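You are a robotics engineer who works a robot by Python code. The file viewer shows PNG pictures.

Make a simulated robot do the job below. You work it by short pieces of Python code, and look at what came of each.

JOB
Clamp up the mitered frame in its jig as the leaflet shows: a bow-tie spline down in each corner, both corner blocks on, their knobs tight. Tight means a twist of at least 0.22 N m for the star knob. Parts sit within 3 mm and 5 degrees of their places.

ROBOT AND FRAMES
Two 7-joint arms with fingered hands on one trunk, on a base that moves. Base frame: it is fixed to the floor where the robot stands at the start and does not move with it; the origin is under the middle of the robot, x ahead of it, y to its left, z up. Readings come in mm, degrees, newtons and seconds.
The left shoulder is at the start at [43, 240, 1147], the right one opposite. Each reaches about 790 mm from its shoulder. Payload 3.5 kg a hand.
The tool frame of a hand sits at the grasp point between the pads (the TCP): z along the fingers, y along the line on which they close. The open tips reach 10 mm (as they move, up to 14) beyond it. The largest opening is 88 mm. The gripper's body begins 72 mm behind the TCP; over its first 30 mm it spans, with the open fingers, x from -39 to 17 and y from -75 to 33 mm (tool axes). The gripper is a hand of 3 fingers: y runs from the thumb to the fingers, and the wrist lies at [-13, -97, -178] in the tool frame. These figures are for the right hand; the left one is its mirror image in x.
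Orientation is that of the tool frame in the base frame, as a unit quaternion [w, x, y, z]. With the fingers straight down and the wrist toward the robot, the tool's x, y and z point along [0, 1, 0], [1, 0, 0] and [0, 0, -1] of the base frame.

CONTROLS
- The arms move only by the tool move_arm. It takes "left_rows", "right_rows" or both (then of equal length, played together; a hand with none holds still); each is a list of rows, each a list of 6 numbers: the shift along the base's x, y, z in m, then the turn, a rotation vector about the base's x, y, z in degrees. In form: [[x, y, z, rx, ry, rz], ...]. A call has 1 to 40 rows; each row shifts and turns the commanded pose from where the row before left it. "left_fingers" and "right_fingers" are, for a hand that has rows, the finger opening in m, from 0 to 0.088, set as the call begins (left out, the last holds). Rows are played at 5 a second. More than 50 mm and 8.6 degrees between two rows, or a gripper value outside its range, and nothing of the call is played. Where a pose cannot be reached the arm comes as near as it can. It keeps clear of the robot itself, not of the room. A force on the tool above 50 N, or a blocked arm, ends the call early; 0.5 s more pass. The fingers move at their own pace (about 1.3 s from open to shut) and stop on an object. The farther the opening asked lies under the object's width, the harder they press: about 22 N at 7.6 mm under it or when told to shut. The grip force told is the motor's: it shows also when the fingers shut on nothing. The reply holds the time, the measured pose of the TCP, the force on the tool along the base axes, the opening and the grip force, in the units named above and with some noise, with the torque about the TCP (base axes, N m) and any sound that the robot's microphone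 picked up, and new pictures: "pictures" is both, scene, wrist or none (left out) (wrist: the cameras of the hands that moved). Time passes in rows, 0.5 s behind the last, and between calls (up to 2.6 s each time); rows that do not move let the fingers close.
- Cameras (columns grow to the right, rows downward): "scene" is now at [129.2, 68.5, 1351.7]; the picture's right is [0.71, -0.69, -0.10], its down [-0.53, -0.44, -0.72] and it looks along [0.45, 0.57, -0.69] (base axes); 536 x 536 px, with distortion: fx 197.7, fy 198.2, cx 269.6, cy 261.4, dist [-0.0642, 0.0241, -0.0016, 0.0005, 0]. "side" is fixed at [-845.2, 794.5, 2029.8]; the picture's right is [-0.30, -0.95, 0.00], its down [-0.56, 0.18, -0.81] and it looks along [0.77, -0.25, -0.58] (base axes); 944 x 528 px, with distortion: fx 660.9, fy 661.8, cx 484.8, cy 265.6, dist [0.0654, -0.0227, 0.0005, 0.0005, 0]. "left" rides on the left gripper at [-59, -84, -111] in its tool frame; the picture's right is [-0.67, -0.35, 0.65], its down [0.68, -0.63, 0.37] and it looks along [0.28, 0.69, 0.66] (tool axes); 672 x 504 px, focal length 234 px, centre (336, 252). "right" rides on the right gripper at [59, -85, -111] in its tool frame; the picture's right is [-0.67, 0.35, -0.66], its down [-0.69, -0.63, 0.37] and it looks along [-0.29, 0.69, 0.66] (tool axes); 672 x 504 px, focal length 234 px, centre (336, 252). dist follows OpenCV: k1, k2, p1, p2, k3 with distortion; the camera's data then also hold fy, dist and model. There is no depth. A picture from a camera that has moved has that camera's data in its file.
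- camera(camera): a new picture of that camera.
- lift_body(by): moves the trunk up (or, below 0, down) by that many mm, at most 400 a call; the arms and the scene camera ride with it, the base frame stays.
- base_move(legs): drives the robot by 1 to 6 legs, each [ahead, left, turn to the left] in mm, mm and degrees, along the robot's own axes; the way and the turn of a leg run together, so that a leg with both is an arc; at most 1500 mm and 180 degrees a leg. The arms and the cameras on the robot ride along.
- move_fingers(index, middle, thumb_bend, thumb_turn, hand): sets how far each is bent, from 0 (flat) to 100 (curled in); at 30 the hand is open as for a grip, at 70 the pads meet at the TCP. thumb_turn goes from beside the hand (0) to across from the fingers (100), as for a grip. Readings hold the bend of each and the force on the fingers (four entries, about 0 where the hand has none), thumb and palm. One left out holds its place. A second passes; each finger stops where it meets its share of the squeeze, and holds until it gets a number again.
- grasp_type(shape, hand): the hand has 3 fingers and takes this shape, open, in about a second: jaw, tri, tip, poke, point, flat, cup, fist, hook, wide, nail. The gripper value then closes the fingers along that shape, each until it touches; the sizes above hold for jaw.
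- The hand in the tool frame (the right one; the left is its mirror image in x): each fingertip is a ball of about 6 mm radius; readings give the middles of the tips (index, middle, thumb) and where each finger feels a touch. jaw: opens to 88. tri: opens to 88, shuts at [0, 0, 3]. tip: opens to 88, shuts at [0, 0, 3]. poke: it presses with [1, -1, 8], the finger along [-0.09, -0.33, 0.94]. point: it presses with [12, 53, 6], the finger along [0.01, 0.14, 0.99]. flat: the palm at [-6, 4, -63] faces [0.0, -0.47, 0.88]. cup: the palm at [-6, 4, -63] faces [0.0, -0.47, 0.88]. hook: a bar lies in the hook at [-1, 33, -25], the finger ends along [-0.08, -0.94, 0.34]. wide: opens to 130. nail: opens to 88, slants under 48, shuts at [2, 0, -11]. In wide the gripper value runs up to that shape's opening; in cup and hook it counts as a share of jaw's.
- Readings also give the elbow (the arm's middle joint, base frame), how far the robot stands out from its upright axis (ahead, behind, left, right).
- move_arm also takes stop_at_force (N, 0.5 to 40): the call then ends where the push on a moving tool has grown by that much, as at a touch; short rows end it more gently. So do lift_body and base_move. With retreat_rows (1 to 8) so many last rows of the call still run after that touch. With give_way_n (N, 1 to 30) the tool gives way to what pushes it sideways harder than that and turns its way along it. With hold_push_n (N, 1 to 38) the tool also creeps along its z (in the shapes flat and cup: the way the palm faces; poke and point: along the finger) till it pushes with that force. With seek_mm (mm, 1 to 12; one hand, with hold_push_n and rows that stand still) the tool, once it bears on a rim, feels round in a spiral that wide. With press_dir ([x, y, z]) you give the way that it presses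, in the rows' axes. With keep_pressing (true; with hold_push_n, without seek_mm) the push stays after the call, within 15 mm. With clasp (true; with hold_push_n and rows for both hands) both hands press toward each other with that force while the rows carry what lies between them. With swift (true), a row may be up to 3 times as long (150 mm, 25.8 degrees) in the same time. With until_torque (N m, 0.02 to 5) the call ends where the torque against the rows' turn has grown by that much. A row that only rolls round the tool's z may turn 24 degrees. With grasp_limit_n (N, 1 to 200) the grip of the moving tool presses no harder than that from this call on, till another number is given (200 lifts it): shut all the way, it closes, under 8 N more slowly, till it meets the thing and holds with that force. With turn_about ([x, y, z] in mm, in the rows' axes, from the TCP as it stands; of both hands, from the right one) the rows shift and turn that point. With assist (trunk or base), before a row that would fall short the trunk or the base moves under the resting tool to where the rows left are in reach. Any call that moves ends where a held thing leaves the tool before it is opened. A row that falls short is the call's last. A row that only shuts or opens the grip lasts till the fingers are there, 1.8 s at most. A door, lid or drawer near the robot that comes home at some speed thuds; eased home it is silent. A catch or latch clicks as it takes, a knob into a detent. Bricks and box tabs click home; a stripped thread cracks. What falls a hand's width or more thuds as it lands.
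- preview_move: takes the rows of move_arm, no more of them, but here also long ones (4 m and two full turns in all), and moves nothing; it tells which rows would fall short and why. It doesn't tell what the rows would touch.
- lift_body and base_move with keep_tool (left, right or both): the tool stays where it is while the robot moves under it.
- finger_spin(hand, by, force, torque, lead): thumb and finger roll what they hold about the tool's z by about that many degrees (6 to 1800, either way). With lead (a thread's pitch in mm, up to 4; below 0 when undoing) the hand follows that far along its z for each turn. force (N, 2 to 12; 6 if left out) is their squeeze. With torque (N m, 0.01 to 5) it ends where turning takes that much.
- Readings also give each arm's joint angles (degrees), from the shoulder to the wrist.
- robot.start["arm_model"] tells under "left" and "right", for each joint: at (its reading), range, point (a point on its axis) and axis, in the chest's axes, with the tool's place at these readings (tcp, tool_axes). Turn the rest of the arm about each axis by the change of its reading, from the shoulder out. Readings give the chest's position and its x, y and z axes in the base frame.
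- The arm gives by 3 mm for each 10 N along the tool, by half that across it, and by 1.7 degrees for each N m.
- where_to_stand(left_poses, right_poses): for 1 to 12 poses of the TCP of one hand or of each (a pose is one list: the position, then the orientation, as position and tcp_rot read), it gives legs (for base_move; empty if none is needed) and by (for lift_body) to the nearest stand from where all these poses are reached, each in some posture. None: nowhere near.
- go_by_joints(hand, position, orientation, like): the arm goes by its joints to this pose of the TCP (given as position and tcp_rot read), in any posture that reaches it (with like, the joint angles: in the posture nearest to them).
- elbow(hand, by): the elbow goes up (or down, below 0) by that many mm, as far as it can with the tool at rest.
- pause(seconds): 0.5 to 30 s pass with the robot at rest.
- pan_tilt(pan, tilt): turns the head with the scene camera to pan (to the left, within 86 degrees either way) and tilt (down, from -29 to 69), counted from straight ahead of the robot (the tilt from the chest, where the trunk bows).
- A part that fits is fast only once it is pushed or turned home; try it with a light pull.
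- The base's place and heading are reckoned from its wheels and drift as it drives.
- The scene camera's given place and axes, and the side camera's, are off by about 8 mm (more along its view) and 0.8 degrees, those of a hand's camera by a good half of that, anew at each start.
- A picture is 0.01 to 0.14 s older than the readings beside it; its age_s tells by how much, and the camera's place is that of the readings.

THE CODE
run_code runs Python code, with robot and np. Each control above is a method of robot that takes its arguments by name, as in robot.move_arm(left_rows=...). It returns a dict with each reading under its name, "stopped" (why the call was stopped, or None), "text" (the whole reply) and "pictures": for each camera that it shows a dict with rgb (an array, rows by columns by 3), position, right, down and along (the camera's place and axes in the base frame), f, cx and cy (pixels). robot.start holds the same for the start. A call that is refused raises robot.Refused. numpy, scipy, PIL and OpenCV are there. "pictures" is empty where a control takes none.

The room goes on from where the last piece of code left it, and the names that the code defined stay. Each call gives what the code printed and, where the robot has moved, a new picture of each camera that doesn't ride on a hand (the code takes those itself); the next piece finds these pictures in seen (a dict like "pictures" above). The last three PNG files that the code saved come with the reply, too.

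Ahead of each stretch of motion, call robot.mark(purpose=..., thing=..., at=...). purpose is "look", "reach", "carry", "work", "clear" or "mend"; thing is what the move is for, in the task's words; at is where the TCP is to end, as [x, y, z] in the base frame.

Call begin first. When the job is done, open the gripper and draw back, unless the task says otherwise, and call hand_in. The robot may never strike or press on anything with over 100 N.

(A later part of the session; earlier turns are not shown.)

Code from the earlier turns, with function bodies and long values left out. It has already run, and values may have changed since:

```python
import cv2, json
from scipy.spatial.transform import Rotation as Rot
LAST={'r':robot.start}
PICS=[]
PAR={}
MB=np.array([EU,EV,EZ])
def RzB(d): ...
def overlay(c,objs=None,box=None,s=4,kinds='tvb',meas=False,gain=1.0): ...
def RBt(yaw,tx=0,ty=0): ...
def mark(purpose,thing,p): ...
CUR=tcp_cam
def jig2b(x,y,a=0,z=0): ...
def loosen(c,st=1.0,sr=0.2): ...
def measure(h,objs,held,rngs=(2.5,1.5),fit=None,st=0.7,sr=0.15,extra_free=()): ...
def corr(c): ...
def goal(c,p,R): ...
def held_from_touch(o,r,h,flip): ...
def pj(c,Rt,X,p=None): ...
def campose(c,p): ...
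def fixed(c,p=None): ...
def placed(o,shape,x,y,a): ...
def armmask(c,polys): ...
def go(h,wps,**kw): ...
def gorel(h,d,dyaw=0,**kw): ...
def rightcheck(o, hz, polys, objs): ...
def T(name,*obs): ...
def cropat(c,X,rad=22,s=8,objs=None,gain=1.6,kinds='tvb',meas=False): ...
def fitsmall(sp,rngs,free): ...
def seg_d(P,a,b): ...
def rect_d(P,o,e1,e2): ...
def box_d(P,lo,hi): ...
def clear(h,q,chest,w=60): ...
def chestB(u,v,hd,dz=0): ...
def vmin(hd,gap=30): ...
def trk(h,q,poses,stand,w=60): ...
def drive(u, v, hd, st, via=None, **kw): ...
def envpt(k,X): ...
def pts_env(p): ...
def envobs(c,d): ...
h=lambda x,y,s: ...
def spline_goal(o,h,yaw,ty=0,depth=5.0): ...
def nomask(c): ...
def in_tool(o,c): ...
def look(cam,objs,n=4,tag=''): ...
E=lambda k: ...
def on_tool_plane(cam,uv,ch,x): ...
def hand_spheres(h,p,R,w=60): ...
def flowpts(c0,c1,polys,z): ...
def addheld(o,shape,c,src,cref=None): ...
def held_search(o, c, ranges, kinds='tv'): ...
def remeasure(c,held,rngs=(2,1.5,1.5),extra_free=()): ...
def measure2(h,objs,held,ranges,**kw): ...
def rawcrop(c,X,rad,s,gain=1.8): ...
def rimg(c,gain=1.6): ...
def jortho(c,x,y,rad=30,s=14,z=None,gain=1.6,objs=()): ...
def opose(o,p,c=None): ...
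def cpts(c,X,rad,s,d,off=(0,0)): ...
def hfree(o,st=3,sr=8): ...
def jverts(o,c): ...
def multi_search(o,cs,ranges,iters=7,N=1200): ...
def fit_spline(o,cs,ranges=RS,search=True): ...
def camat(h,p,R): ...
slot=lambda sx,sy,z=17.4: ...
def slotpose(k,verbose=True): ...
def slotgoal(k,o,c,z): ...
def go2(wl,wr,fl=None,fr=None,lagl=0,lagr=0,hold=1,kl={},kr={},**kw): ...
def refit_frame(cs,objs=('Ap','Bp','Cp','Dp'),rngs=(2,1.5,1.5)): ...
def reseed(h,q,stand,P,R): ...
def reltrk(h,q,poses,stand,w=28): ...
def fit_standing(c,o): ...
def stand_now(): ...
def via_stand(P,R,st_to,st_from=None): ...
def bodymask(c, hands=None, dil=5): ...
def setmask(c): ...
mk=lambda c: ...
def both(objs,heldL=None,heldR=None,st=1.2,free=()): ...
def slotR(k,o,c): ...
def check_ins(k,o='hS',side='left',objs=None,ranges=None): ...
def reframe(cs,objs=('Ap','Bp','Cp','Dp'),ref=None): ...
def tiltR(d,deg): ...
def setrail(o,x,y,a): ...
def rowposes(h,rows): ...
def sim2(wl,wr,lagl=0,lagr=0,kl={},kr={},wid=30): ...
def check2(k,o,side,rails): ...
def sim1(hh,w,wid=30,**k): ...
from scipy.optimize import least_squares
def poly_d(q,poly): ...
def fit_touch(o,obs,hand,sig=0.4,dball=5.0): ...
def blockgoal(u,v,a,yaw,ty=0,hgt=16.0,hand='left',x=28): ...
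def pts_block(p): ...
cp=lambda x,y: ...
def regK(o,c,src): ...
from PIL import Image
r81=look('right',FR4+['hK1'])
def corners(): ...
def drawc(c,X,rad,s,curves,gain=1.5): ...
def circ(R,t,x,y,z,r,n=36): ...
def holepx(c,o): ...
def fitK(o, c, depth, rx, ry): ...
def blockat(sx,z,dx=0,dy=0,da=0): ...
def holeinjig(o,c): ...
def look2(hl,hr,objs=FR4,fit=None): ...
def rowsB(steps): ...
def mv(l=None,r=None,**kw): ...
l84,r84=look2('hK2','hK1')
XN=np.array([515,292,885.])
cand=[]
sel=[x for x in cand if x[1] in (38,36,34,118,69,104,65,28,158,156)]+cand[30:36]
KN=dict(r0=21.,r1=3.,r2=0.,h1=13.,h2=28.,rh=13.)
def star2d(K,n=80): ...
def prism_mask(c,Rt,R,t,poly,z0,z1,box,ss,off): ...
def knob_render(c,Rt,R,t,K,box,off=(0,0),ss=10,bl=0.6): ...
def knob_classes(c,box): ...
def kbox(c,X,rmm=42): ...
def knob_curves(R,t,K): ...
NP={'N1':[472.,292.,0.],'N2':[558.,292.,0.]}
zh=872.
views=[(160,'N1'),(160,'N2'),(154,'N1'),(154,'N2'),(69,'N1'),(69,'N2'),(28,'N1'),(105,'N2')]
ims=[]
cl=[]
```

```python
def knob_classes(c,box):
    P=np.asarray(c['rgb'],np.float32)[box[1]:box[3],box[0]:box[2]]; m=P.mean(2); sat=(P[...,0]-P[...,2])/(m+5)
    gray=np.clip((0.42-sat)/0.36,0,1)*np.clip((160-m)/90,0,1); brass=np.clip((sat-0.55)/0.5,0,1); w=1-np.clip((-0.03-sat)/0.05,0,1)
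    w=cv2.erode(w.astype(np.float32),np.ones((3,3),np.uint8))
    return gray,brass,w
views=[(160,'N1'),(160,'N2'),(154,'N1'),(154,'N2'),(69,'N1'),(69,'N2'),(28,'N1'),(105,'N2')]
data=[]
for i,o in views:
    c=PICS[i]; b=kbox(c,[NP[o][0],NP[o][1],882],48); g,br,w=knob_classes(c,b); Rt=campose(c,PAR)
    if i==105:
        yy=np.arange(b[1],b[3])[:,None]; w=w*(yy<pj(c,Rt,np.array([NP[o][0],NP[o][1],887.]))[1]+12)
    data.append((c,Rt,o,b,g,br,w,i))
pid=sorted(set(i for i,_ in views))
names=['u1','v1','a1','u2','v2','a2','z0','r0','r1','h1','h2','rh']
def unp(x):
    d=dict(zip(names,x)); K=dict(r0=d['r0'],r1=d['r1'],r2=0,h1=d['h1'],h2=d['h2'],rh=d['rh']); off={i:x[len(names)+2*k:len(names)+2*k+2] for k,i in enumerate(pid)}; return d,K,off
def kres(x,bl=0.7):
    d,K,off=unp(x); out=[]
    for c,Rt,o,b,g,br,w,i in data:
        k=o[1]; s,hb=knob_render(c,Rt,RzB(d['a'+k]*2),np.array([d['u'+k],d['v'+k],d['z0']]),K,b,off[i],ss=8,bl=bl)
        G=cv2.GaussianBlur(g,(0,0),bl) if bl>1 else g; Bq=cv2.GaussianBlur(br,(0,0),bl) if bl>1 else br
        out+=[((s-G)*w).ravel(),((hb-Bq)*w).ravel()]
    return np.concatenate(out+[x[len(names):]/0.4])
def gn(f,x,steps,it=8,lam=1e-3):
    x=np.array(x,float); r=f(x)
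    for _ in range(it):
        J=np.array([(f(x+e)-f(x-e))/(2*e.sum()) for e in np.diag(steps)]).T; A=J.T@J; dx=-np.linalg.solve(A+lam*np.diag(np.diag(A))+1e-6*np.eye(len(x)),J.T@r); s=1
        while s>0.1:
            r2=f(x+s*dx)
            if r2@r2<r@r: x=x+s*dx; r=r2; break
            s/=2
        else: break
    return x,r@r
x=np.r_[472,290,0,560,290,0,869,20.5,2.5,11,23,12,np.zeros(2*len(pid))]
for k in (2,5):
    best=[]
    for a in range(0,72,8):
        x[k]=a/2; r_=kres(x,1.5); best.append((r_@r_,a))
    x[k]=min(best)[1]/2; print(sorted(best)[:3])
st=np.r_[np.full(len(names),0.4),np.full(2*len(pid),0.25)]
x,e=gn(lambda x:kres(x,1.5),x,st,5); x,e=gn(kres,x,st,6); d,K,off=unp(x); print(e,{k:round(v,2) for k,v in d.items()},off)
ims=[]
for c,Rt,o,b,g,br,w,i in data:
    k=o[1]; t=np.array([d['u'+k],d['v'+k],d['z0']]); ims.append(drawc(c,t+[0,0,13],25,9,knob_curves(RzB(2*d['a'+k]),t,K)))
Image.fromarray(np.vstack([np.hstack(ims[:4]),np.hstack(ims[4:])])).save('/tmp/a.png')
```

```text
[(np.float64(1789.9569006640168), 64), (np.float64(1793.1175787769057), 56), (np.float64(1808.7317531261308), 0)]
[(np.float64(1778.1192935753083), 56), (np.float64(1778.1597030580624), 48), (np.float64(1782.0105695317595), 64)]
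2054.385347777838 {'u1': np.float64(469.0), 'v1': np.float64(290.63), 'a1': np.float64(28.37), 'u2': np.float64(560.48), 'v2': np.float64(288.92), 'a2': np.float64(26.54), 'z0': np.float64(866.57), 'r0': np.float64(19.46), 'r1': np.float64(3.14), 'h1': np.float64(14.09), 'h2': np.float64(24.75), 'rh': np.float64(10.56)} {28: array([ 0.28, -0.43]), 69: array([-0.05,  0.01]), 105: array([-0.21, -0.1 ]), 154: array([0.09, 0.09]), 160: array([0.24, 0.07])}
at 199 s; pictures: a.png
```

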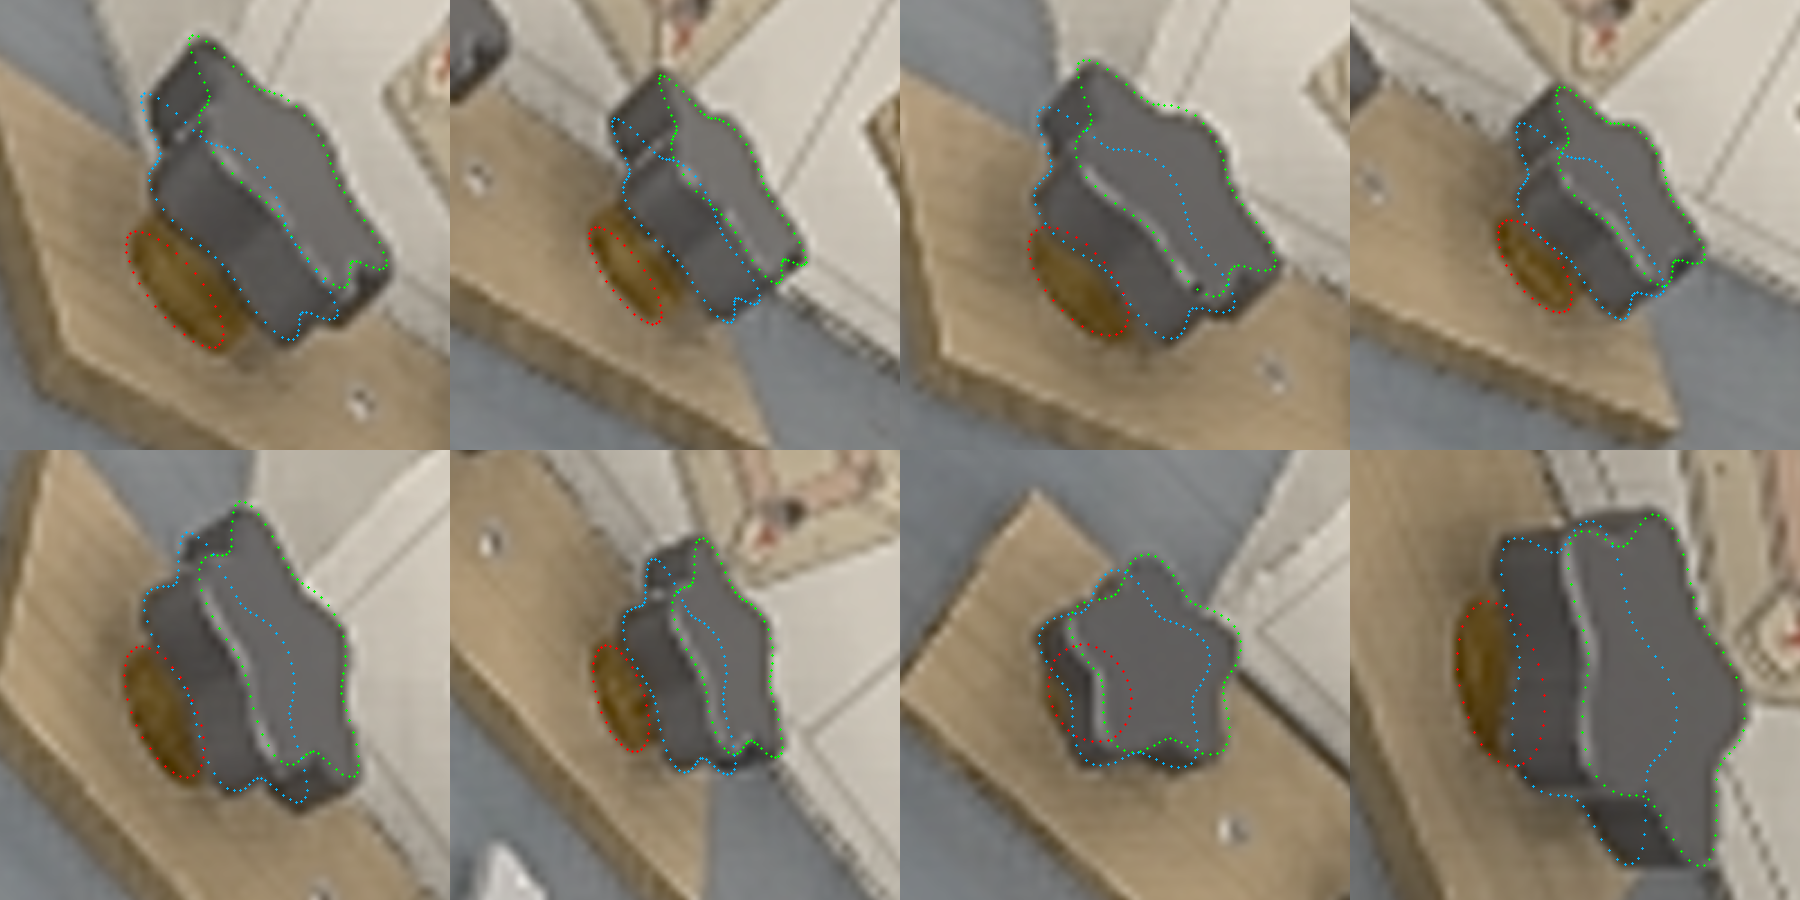

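```python
KN=dict(r0=19.6,r1=2.9,r2=0,h1=13.2,h2=24.0,rh=11.2); zh=867.4
NP={'N1':[469.0,290.6,55.],'N2':[560.5,288.9,53.5]}
def knobgoal(o,yaw,dz=0):
    R=RBt(yaw,0,0); c=np.array([NP[o][0],NP[o][1],zh+(KN['h1']+KN['h2'])/2+dz]); return c-R@np.array([-1,0,3.]),R
def longrows(hh,poses):
    R0_,p0_=CUR(hh); rows=[]
    for p,R in poses:
        rows.append(list(MB.T@(np.array(p)-p0_)/1000)+list(MB.T@np.degrees(Rot.from_matrix(R@R0_.T).as_rotvec()))); p0_,R0_=np.array(p,float),R
    return rows
R0,p0=CUR('right'); SR=jig2b(150.5,-120)[1]; SL=jig2b(-150.5,-120)[1]
for yaw in (36,-36):
    gk,Rk=knobgoal('N2',yaw)
    poses=[(p0+[0,0,45],R0),(gk+[0,-40,50],Rk),(gk,Rk),(gk+[0,-20,55],Rk),(SR+[0,0,60],RBt(40,0,0))]+[(SR+[0,0,48],RBt(40-24*k,0,0)) for k in range(1,16)]
    pv=robot.preview_move(right_rows=longrows('right',poses)); print(yaw,pv['text'][:900]); print()
q0=np.array(LAST['r']['right_joint angles'],float)
gk,Rk=knobgoal('N2',36)
qq=trk('right',q0,[(p0+[0,0,45],R0),(gk+[0,-40,50],Rk),(gk,Rk),(SR+[0,0,60],RBt(60,0,0))]+[(SR+[0,0,48],RBt(60-24*k,0,0)) for k in range(1,16)],stand_now())
print([j['range'] for j in robot.start['arm_model']['right']['joints']] if 'joints' in robot.start['arm_model']['right'] else robot.start['arm_model']['right'])
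```

```text
36 right hand would fall short: row 2, 3, 4, 5, 20 (row 2: joint 7 at its end (1 is at the shoulder); short by 27.0 mm and 7.0 degrees; another posture of the arm reaches the last pose; with assist the robot looks for a place from which the rows are in reach)
right fingertips at the last pose, as now bent (base frame): [[553.0, -43.0, 922.0], [565.0, -49.0, 922.0], [532.0, -99.0, 922.0]]

-36 every row is in reach
right fingertips at the last pose, as now bent (base frame): [[553.0, -43.0, 922.0], [565.0, -49.0, 922.0], [532.0, -99.0, 922.0]]

   right [339.  39. 936.] yaw -46 err 0/0 mg 31 [ 115   32 -105  106 -133  110  -65] el [ 527  -30 1257] {}
   right [560. 248. 939.] yaw 36 err 47/47 mg 0 [  87   69  -88   74  -84   45 -172] el [ 739  -75 1186] {}
   right [560. 288. 889.] yaw 36 err 71/71 mg 0 [  76   55  -71   51  -89   52 -172] el [ 696  -50 1120] {'leafM': (2, 1)}
   right [337.  38. 937.] yaw 60 err 0/0 mg 25 [ 107   60 -106  119 -123   36 -144] el [ 678  -52 1246] {}
   right [337.  38. 925.] yaw 36 err 0/0 mg 17 [ 104   56 -102  124 -147   59 -113] el [ 662  -41 1230] {}
   right [337.  38. 925.] yaw 12 err 0/0 mg 18 [ 121   44 -119  123 -146   66  -80] el [ 584  -44 1294] {}
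   right [337.  38. 925.] yaw -12 err 0/0 mg 26 [ 123   36 -118  118 -136   80  -68] el [ 540  -44 1297] {}
   right [337.  38. 925.] yaw -36 err 0/0 mg 32 [ 122   30 -115  110 -126   92  -61] el [ 511  -43 1287] {}
   right [337.  38. 925.] yaw -60 err 0/0 mg 34 [ 120   26 -113   99 -117  103  -54] el [ 491  -41 1272] {}
   right [337.  38. 925.] yaw -84 err 0/0 mg 35 [ 117   23 -112   88 -109  112  -47] el [ 481  -37 1253] {}
   right [337.  38. 925.] yaw -108 err 0/0 mg 37 [ 114   22 -110   78 -102  120  -38] el [ 481  -32 1234] {}
   right [337.  38. 925.] yaw -132 err 0/0 mg 40 [ 109   23 -106   70  -96  124  -24] el [ 494  -25 1214] {}
   right [337.  38. 925.] yaw -156 err 0/0 mg 42 [ 104   27 -100   68  -90  122   -4] el [ 520  -18 1194] {}
   right [337.  38. 925.] yaw -180 err 0/0 mg 51 [ 98  34 -92  71 -84 113  22] el [ 559  -14 1175] {}
   right [337.  38. 925.] yaw 156 err 0/0 mg 63 [ 92  41 -84  78 -80  99  51] el [ 604  -18 1159] {}
   right [337.  38. 925.] yaw 132 err 0/0 mg 56 [ 86  48 -78  88 -78  81  81] el [ 648  -28 1147] {}
   right [337.  38. 925.] yaw 108 err 0/0 mg 44 [ 83  55 -76 100 -83  63 115] el [ 682  -41 1146] {}
   right [337.  38. 925.] yaw 84 err 0/0 mg 16 [  81   59  -75  110 -103   53  156] el [ 704  -52 1145] {}
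   right [337.  38. 925.] yaw 60 err 0/0 mg 8 [  49   38  -34  118 -156   98  163] el [670 -94 982] {}
{'at': [65.56, 109.96, -36.4, 132.3, -112.97, 80.07, -151.25], 'range': [[-66.0, 170.0], [-23.0, 147.0], [-147.0, 147.0], [2.0, 144.0], [-164.0, 164.0], [-164.0, 164.0], [-172.0, 172.0]], 'point': [[38.2, -173.3, 1.0], [56.4, -237.2, 12.1], [52.3, -322.9, 40.5], [68.1, -519.4, 120.4], [145.9, -471.2, 149.2], [277.1, -330.3, 176.5], [316.0, -330.3, 137.7]], 'axis': [[-0.0004, -0.9554, 0.2953], [-0.4125, -0.2688, -0.8704], [-0.0445, -0.9484, 0.314], [-0.4875, 0.295, 0.8218], [0.6749, 0.7245, 0.1403], [0.0606, 0.7594, -0.6479], [0.7088, 0.0002, -0.7055]], 'slides': [False, False, False, False, False, False, False], 'tcp': [398.1, -317.6, 14.2], 'tool_axes': [[0.0, 1.0, 0.0003], [0.9899, 0.0, 0.1415], [0.1415, 0.0003, -0.9899]]}
at 199 s; pictures: scene, side
```

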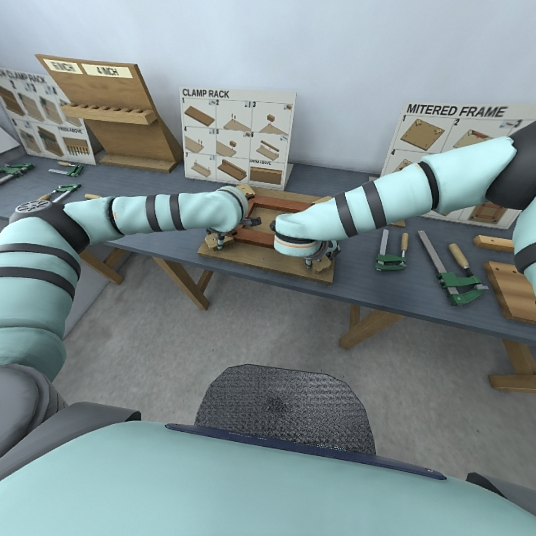

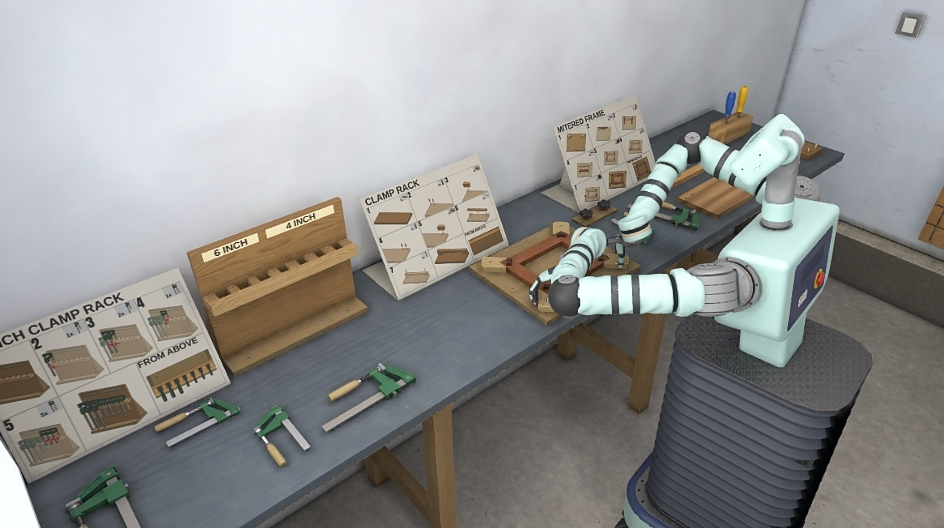

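```python
gk,Rk=knobgoal('N2',-36.5)
qq=trk('right',q0,[(p0+[0,0,45],R0),(gk+[-25,-35,50],Rk),(gk,Rk)],stand_now(),w=58)
mark('work','corner blocks',CUR('right')[1]+[-0.6,0.6,0])
q=mv([(0.5,0.6,0)],[(-0.6,0.6,0,0,0,0.9)])
Rl,pl=CUR('left'); R0,p0=CUR('right')
wl=[(pl+[0,0,40],Rl,14),(np.array([-50,5,995.]),RBt(35,0,12))]
wr=[(p0+[0,0,40],R0,14),(p0+[50,60,62],RBt(-43,0,0)),(gk+[-12,-16,42],Rk)]
sim2(wl,wr,lagl=2,lagr=2,wid=66)
```

```text
right [339.  39. 936.] yaw -46 err 0/0 mg 31 [ 115   32 -105  106 -133  110  -65] el [ 527  -30 1257] {}
   right [535. 254. 939.] yaw -36 err 0/0 mg 35 [ 105   54 -110   78 -129   77 -102] el [ 653  -37 1228] {}
   right [560. 289. 889.] yaw -36 err 0/0 mg 37 [  96   49 -108   63 -127   68 -106] el [ 640  -26 1182] {'leafM': (10, 0)}
left p [ 39.1  41.2 893.9] yaw 45.5 F [0.4 0.4 1.9] T [0.02 0.04 0.06] w 41.9 g 21.8
right p [338.4  39.8 892.4] yaw -45.5 F [-0.7  0.1 -0.4] T [-0.04 -0.01  0.03] w 40.6 g 21.9
t 199.6 stopped None []
rows 14 hand gap [19, 19, 19, 19, 19, 45, 109, 181, 237, 274, 311, 349, 387, 405] obstacles 42 end [-50.   5. 995.] [548. 273. 931.]
at 200 s; pictures: scene, side
```

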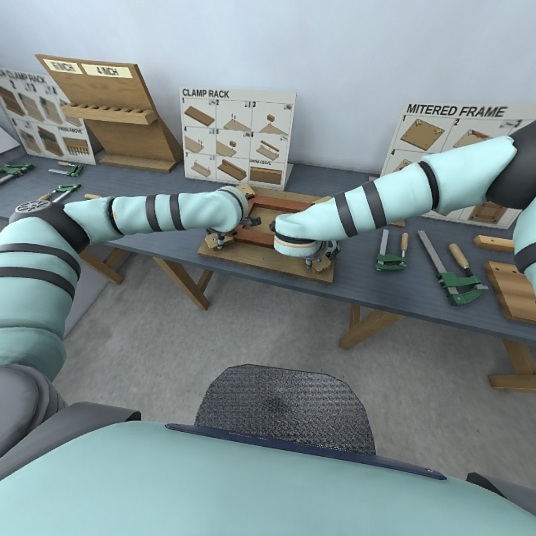

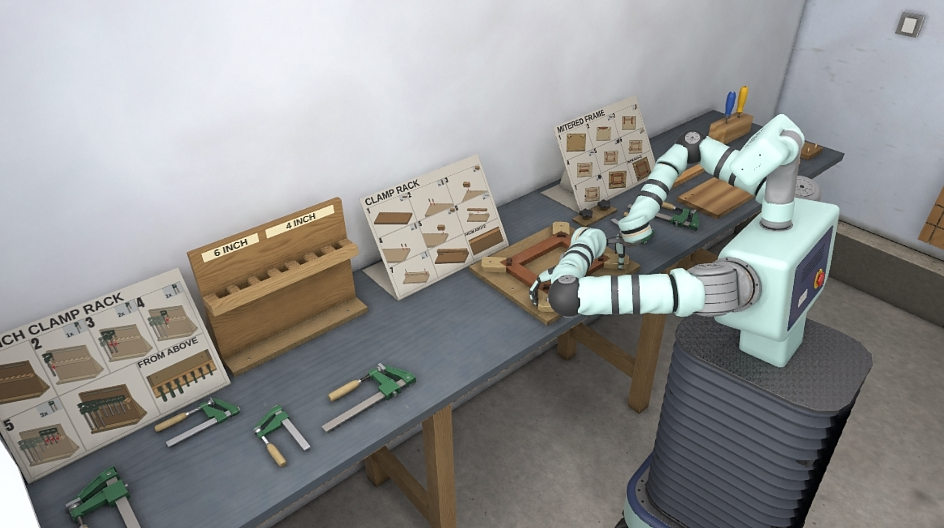

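```python
mark('clear','corner blocks',p0)
q=mv([(0,0,0)],[(0,0,0)],left_fingers=0.066,right_fingers=0.066)
mark('reach','star knob',wr[-1][0])
r=go2(wl,wr,hold=0)
r85=look('right',['jig']); nomask(r85)
ims=[drawc(r85,[NP[o][0],NP[o][1],885],60,7,knob_curves(RzB(NP[o][2]),np.array([NP[o][0],NP[o][1],zh]),KN)) for o in ('N1','N2')]
Image.fromarray(np.hstack(ims)).save('/tmp/a.png')
Image.fromarray(overlay(r85,['jig'],box=(0,0,672,504),s=2,gain=1.3)).save('/tmp/b.png')
```

```text
left p [ 39.1  41.  893.4] yaw 45.4 F [-0.1  0.3  0.5] T [-0.03 -0.03 -0.01] w 68.5 g 0.1
right p [338.3  39.3 890.5] yaw -45.5 F [-0.1 -0.  -0.1] T [0.01 0.04 0.01] w 67.4 g 0.1
t 200.9 stopped None []
t 203.8 left p [-48.7   3.5 995.4] yaw 34.86 zax [-0.17 -0.12] | cam [-49.2   2.8 996.4] 34.79 | F [-0.3  0.5  0.6] T [ 0.01 -0.02 -0.03] w 67.6 g 0.2 q [  71   81  -54  126   99 -123  123] stopped None
  >> left joints allow a turn about the tool's z of: [130.0, -30.0]
  >> right joints allow a turn about the tool's z of: [50.0, -50.0]
t 203.8 right p [549.2 274.6 930.6] yaw -36.70 zax [-0.  0.] | cam [548.8 273.9 929.5] -36.61 | F [ 0.1 -0.6  0.5] T [-0.   -0.01  0.04] w 67.4 g 0.1 q [ 102   55 -107   75 -131   77 -106] stopped None
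  >> left joints allow a turn about the tool's z of: [130.0, -30.0]
  >> right joints allow a turn about the tool's z of: [50.0, -50.0]
at 204 s; pictures: scene, side, a.png, b.png
```

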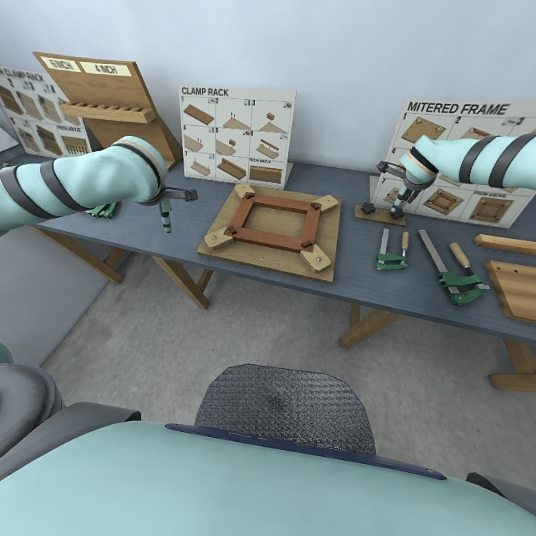

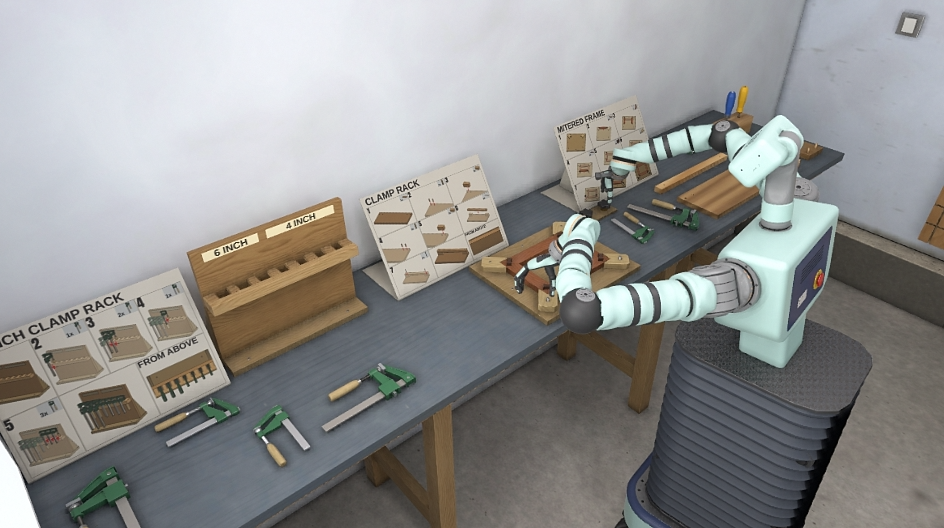

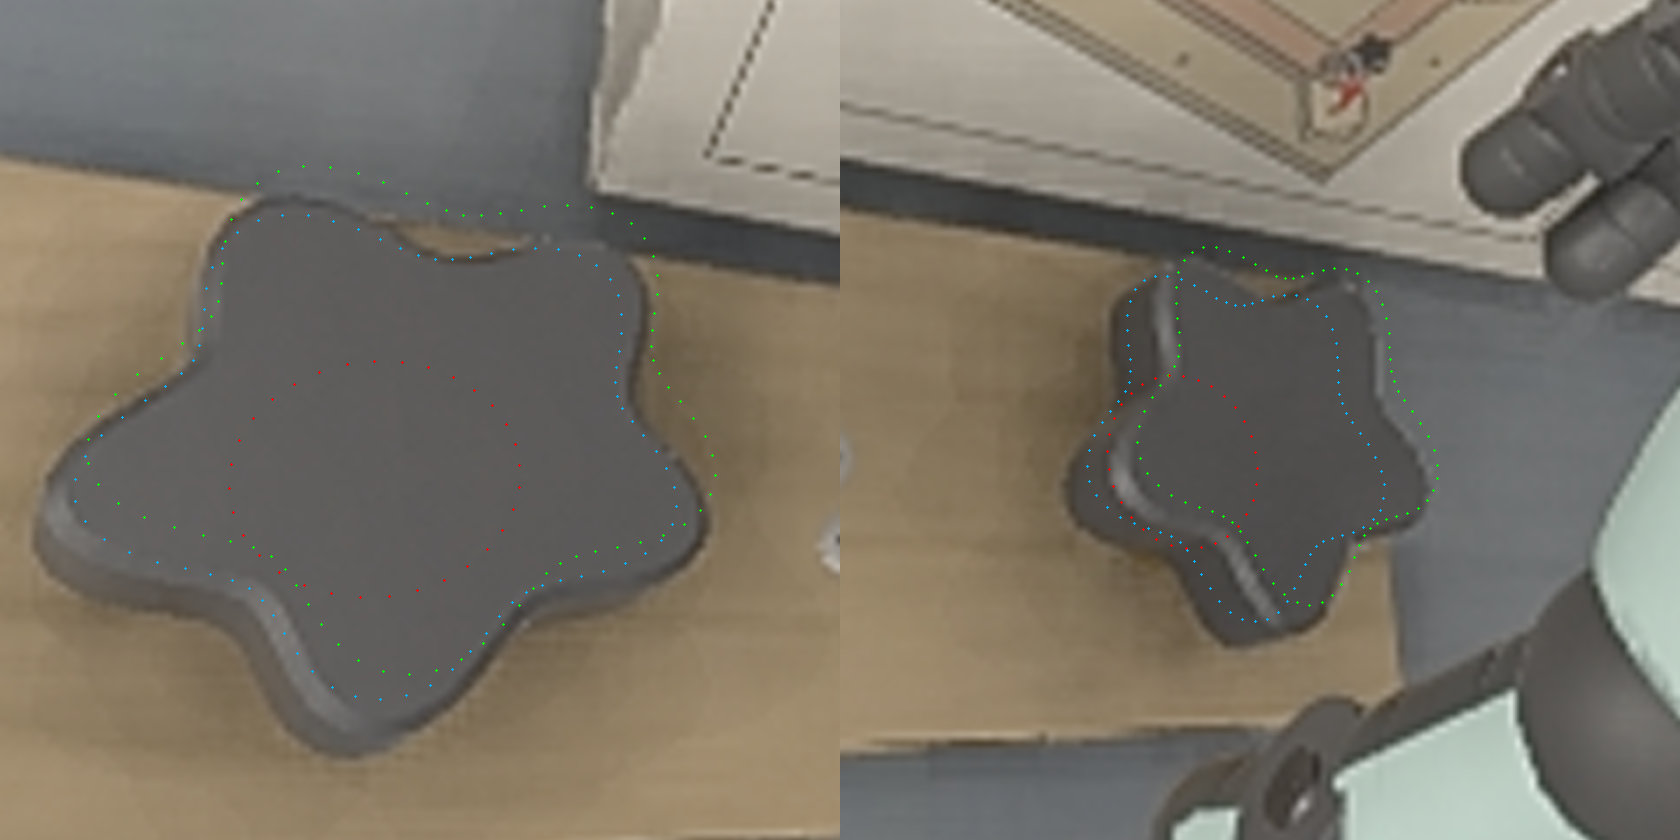

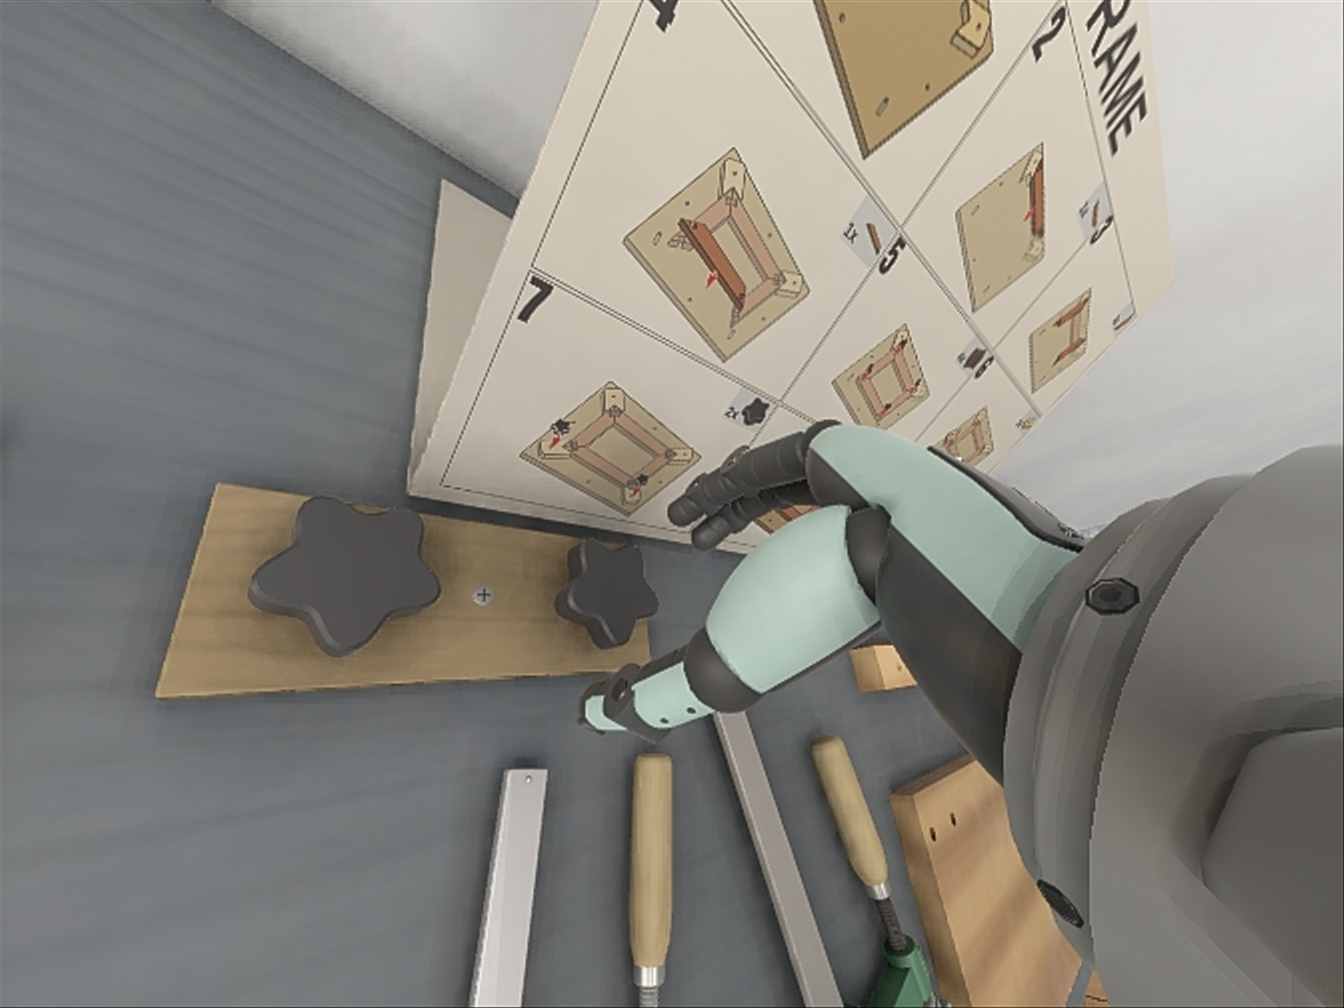

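```python
from scipy.ndimage import map_coordinates, distance_transform_edt
KN['b']=1.0
NV=120
def knob_rings(K):
    p=star2d(K,NV); tg=np.roll(p,-1,0)-np.roll(p,1,0); tg/=np.linalg.norm(tg,axis=1)[:,None]; n=np.c_[tg[:,1],-tg[:,0]]; b=K['b']
    th=np.linspace(0,2*np.pi,NV,endpoint=False); hp=np.c_[np.cos(th),np.sin(th)]*K['rh']; f=lambda q,z:np.c_[q,np.full(len(q),z)]
    return np.array([f(p-b*n,K['h2']),f(p,K['h2']-b),f(p,K['h1']+b),f(p-b*n,K['h1']),f(hp,K['h1']),f(hp,0.)])
def knob_sil(c,Rt,R,t,K):
    G=knob_rings(K); W=pj(c,Rt,G.reshape(-1,3)@R.T+t).reshape(6,NV,2); ss=8; o=np.floor(W.reshape(-1,2).min(0))-4; sz=(np.ceil(W.reshape(-1,2).max(0))+4-o).astype(int)
    Q=np.round((W-o)*ss*16).astype(np.int32); m=np.zeros((sz[1]*ss,sz[0]*ss),np.uint8)
    for a in range(6): cv2.fillPoly(m,[Q[a]],1,shift=4)
    for a,b in((0,1),(1,2),(2,3),(4,5)):
        for k in range(NV):
            j=(k+1)%NV; cv2.fillConvexPoly(m,np.array([Q[a,k],Q[a,j],Q[b,j],Q[b,k]]),1,shift=4)
    D=cv2.GaussianBlur((distance_transform_edt(m)-distance_transform_edt(1-m)).astype(np.float32),(0,0),2)/ss
    gy,gx=np.gradient(D); out=[]
    for a in (0,1,2,3,5):
        P=((W[a]-o)*ss)[:,::-1].T; d=map_coordinates(D,P,order=1); n=-np.c_[map_coordinates(gx,P,order=1),map_coordinates(gy,P,order=1)]; n/=np.linalg.norm(n,axis=1)[:,None]+1e-9
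        tg=np.roll(W[a],-1,0)-np.roll(W[a],1,0); tg/=np.linalg.norm(tg,axis=1)[:,None]
        for k in range(0,NV,1 if a<5 else 2):
            if d[k]<0.17 and abs(n[k]@tg[k])<0.4: out.append((a,k,W[a,k],n[k]))
    return out
def knob_meas(c,Rt,R,t,K,rng=3,thr=7,mask=None,hub=True):
    img=np.asarray(c['rgb'],np.float32); out=[]; s=np.arange(-rng-1,rng+1.01,0.25)
    for a,k,w,n in knob_sil(c,Rt,R,t,K):
        if a==5 and not hub: continue
        P=w+s[:,None]*n
        if P.min()<1 or P[:,0].max()>img.shape[1]-2 or P[:,1].max()>img.shape[0]-2: continue
        if mask is not None and mask[P[:,1].astype(int),P[:,0].astype(int)].any(): continue
        v=np.stack([map_coordinates(img[...,ch],P[:,::-1].T,order=1) for ch in range(3)],1)
        if a==5: v=v@np.array([[0.3],[0.5],[1.]])
        else: v=v@np.array([[1.],[0.6],[0.]])
        g=(v[6:]-v[:-6])[:,0]/1.5; sc=s[3:-3]; j=int(np.argmax(g*np.exp(-0.5*(sc/(1.5*rng))**2)))
        if g[j]<thr or j<2 or j>len(g)-3: continue
        lo=j
        while lo>0 and g[lo-1]>0.5*g[j]: lo-=1
        hi=j
        while hi<len(g)-1 and g[hi+1]>0.5*g[j]: hi+=1
        ww=g[lo:hi+1]-0.5*g[j]; out.append((a,k,w+n*(ww@sc[lo:hi+1])/ww.sum(),n))
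    return out
def knob_res(c,Rt,R,t,K,ms):
    if not ms: return np.zeros(0)
    G=knob_rings(K); X=np.array([G[a,k] for a,k,_,_ in ms])@R.T+t; w=pj(c,Rt,X)
    return ((w-np.array([m[2] for m in ms]))*np.array([m[3] for m in ms])).sum(1)
def kdraw(c,R,t,K,rad,s,ms=None,Rt=None,gain=1.6):
    X=R@[0,0,14]+t; im=rawcrop(c,X,rad,s,gain).copy(); w=pj(c,campose(c,PAR),X); o=np.array([int(w[0])-rad,int(w[1])-rad]); Rt=Rt or campose(c,PAR)
    for a,k,q,n in knob_sil(c,Rt,R,t,K): cv2.circle(im,tuple(np.round((q-o)*s).astype(int).tolist()),1,(0,255,0),-1)
    for q in pj(c,Rt,knob_rings(K)[0][::2]@R.T+t): cv2.circle(im,tuple(np.round((q-o)*s).astype(int).tolist()),1,(0,200,255),-1)
    for a,k,q,n in ms or []: cv2.circle(im,tuple(np.round((q-o)*s).astype(int).tolist()),1,(255,0,0),-1)
    return im
V2=[(r85['id'],'N1'),(r85['id'],'N2'),(160,'N1'),(160,'N2'),(154,'N1'),(154,'N2'),(69,'N1'),(69,'N2'),(28,'N1')]
pid=sorted(set(i for i,_ in V2)); nm=['u1','v1','a1','u2','v2','a2','z0','r0','r1','r2','h1','h2','rh']
x=np.r_[468,288,54,559.5,286.5,54,867.4,19.8,2.9,0,13.2,24,11.2,np.zeros(3*len(pid))]
def unp(x):
    d=dict(zip(nm,x)); K={k:d[k] for k in nm[7:]}; K['b']=1.0; RT={}
    for k,i in enumerate(pid): R_,t_,K_=campose(PICS[i],PAR); RT[i]=(R_,t_+x[len(nm)+3*k:len(nm)+3*k+3],K_)
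    return d,K,RT
kp=lambda d,o:(RzB(d['a'+o[1]]),np.array([d['u'+o[1]],d['v'+o[1]],d['z0']]))
for rg in (4,3,2,1.5):
    d,K,RT=unp(x); MS=[knob_meas(PICS[i],RT[i],*kp(d,o),K,rng=rg if i==r85['id'] else min(rg,2.5)) for i,o in V2]
    def f(x):
        d,K,RT=unp(x); return np.concatenate([knob_res(PICS[i],RT[i],*kp(d,o),K,ms)/0.4 for (i,o),ms in zip(V2,MS)]+[x[len(nm):]/0.5])
    s=least_squares(f,x,loss='soft_l1'); x=s.x
d,K,RT=unp(x); print({k:round(v,2) for k,v in d.items()},x[len(nm):].round(1),np.sqrt(np.mean(s.fun**2))*0.4)
ims=[kdraw(PICS[i],*kp(d,o),K,*((56,8) if i==r85['id'] else (28,8)),ms,RT[i]) for (i,o),ms in zip(V2,MS)]
Image.fromarray(np.vstack([np.hstack(ims[:2]),np.hstack([ims[k] for k in (2,3,6,8)])])).save('/tmp/a.png')
```

```text
{'u1': np.float64(468.03), 'v1': np.float64(287.51), 'a1': np.float64(53.77), 'u2': np.float64(557.61), 'v2': np.float64(287.06), 'a2': np.float64(53.84), 'z0': np.float64(868.29), 'r0': np.float64(19.83), 'r1': np.float64(3.35), 'r2': np.float64(0.05), 'h1': np.float64(12.66), 'h2': np.float64(25.11), 'rh': np.float64(11.19)} [-0.1 -0.4 -0.5 -0.2  0.2 -0.   0.2 -0.1 -0.2  0.1 -0.3  0.2  0.   0.9  0.5] 0.21120941386660197
at 204 s; pictures: a.png
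```

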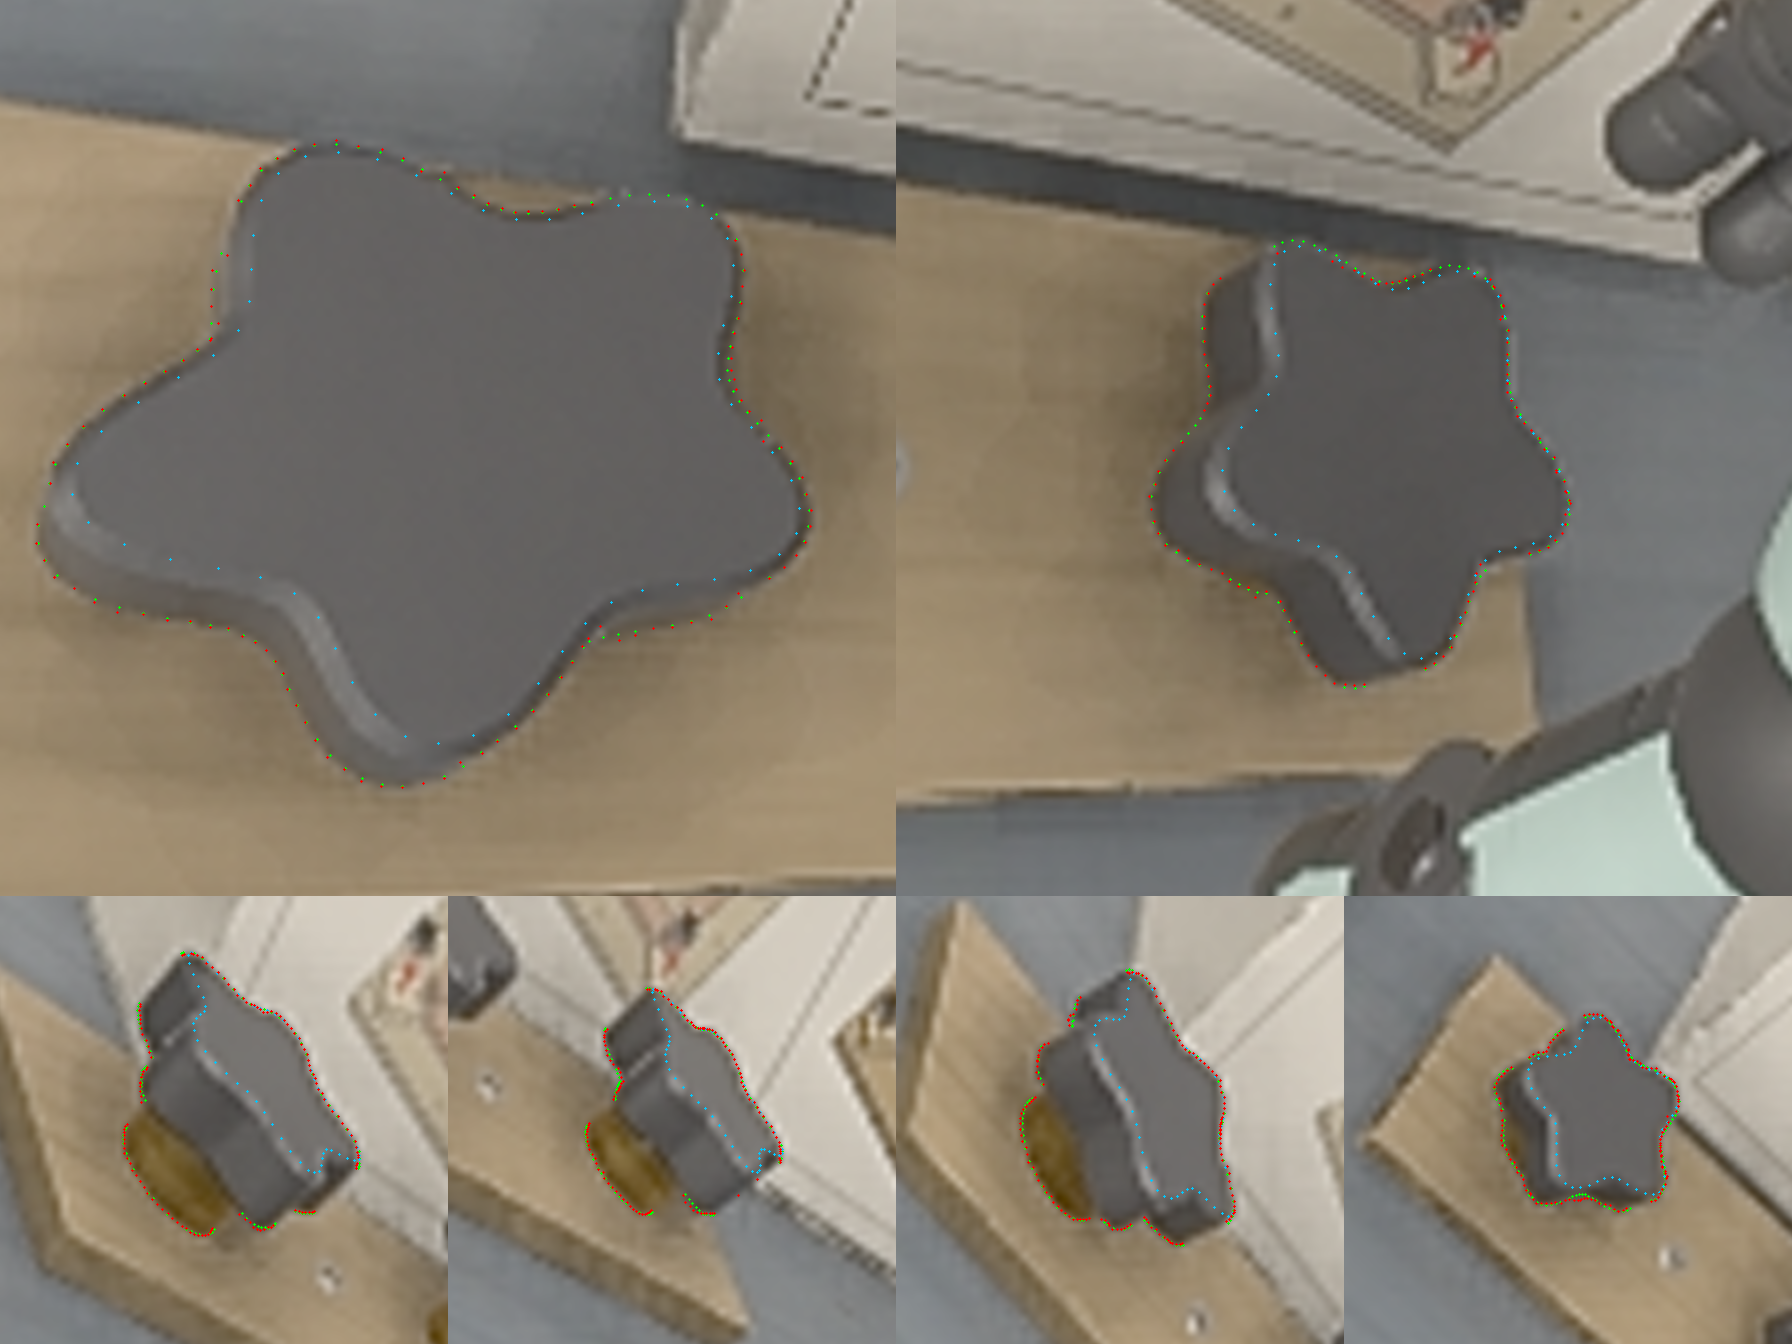

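```python
KN=dict(K); zh=d['z0']; NP={'N1':[d['u1'],d['v1'],d['a1']],'N2':[d['u2'],d['v2'],d['a2']]}
gk,Rk=knobgoal('N2',53.8-90); gk=gk-[0,0.7,0.4]
mark('reach','star knob',gk)
r=go('right',[(gk+[-1,-1.5,19],Rk,14),(gk,Rk,9)],fingers=58)
r86=look('right',['jig']); nomask(r86)
print(gk)
R2,t2=RzB(NP['N2'][2]),np.array([NP['N2'][0],NP['N2'][1],zh])
Image.fromarray(kdraw(r86,R2,t2,KN,80,7)).save('/tmp/a.png')
```

```text
t 205.1 right p [556.4 289.2 891.3] yaw -36.22 zax [-0. -0.] | cam [556.2 288.  891.5] -36.17 | F [-0.2 -0.4 -0.1] T [ 0.   -0.02  0.04] w 56.5 g 0.1 q [  97   52 -106   68 -131   72 -106] stopped None
  >> right joints allow a turn about the tool's z of: [40.0, -50.0]
[556.8  286.95 889.78]
at 205 s; pictures: scene, side, a.png
```

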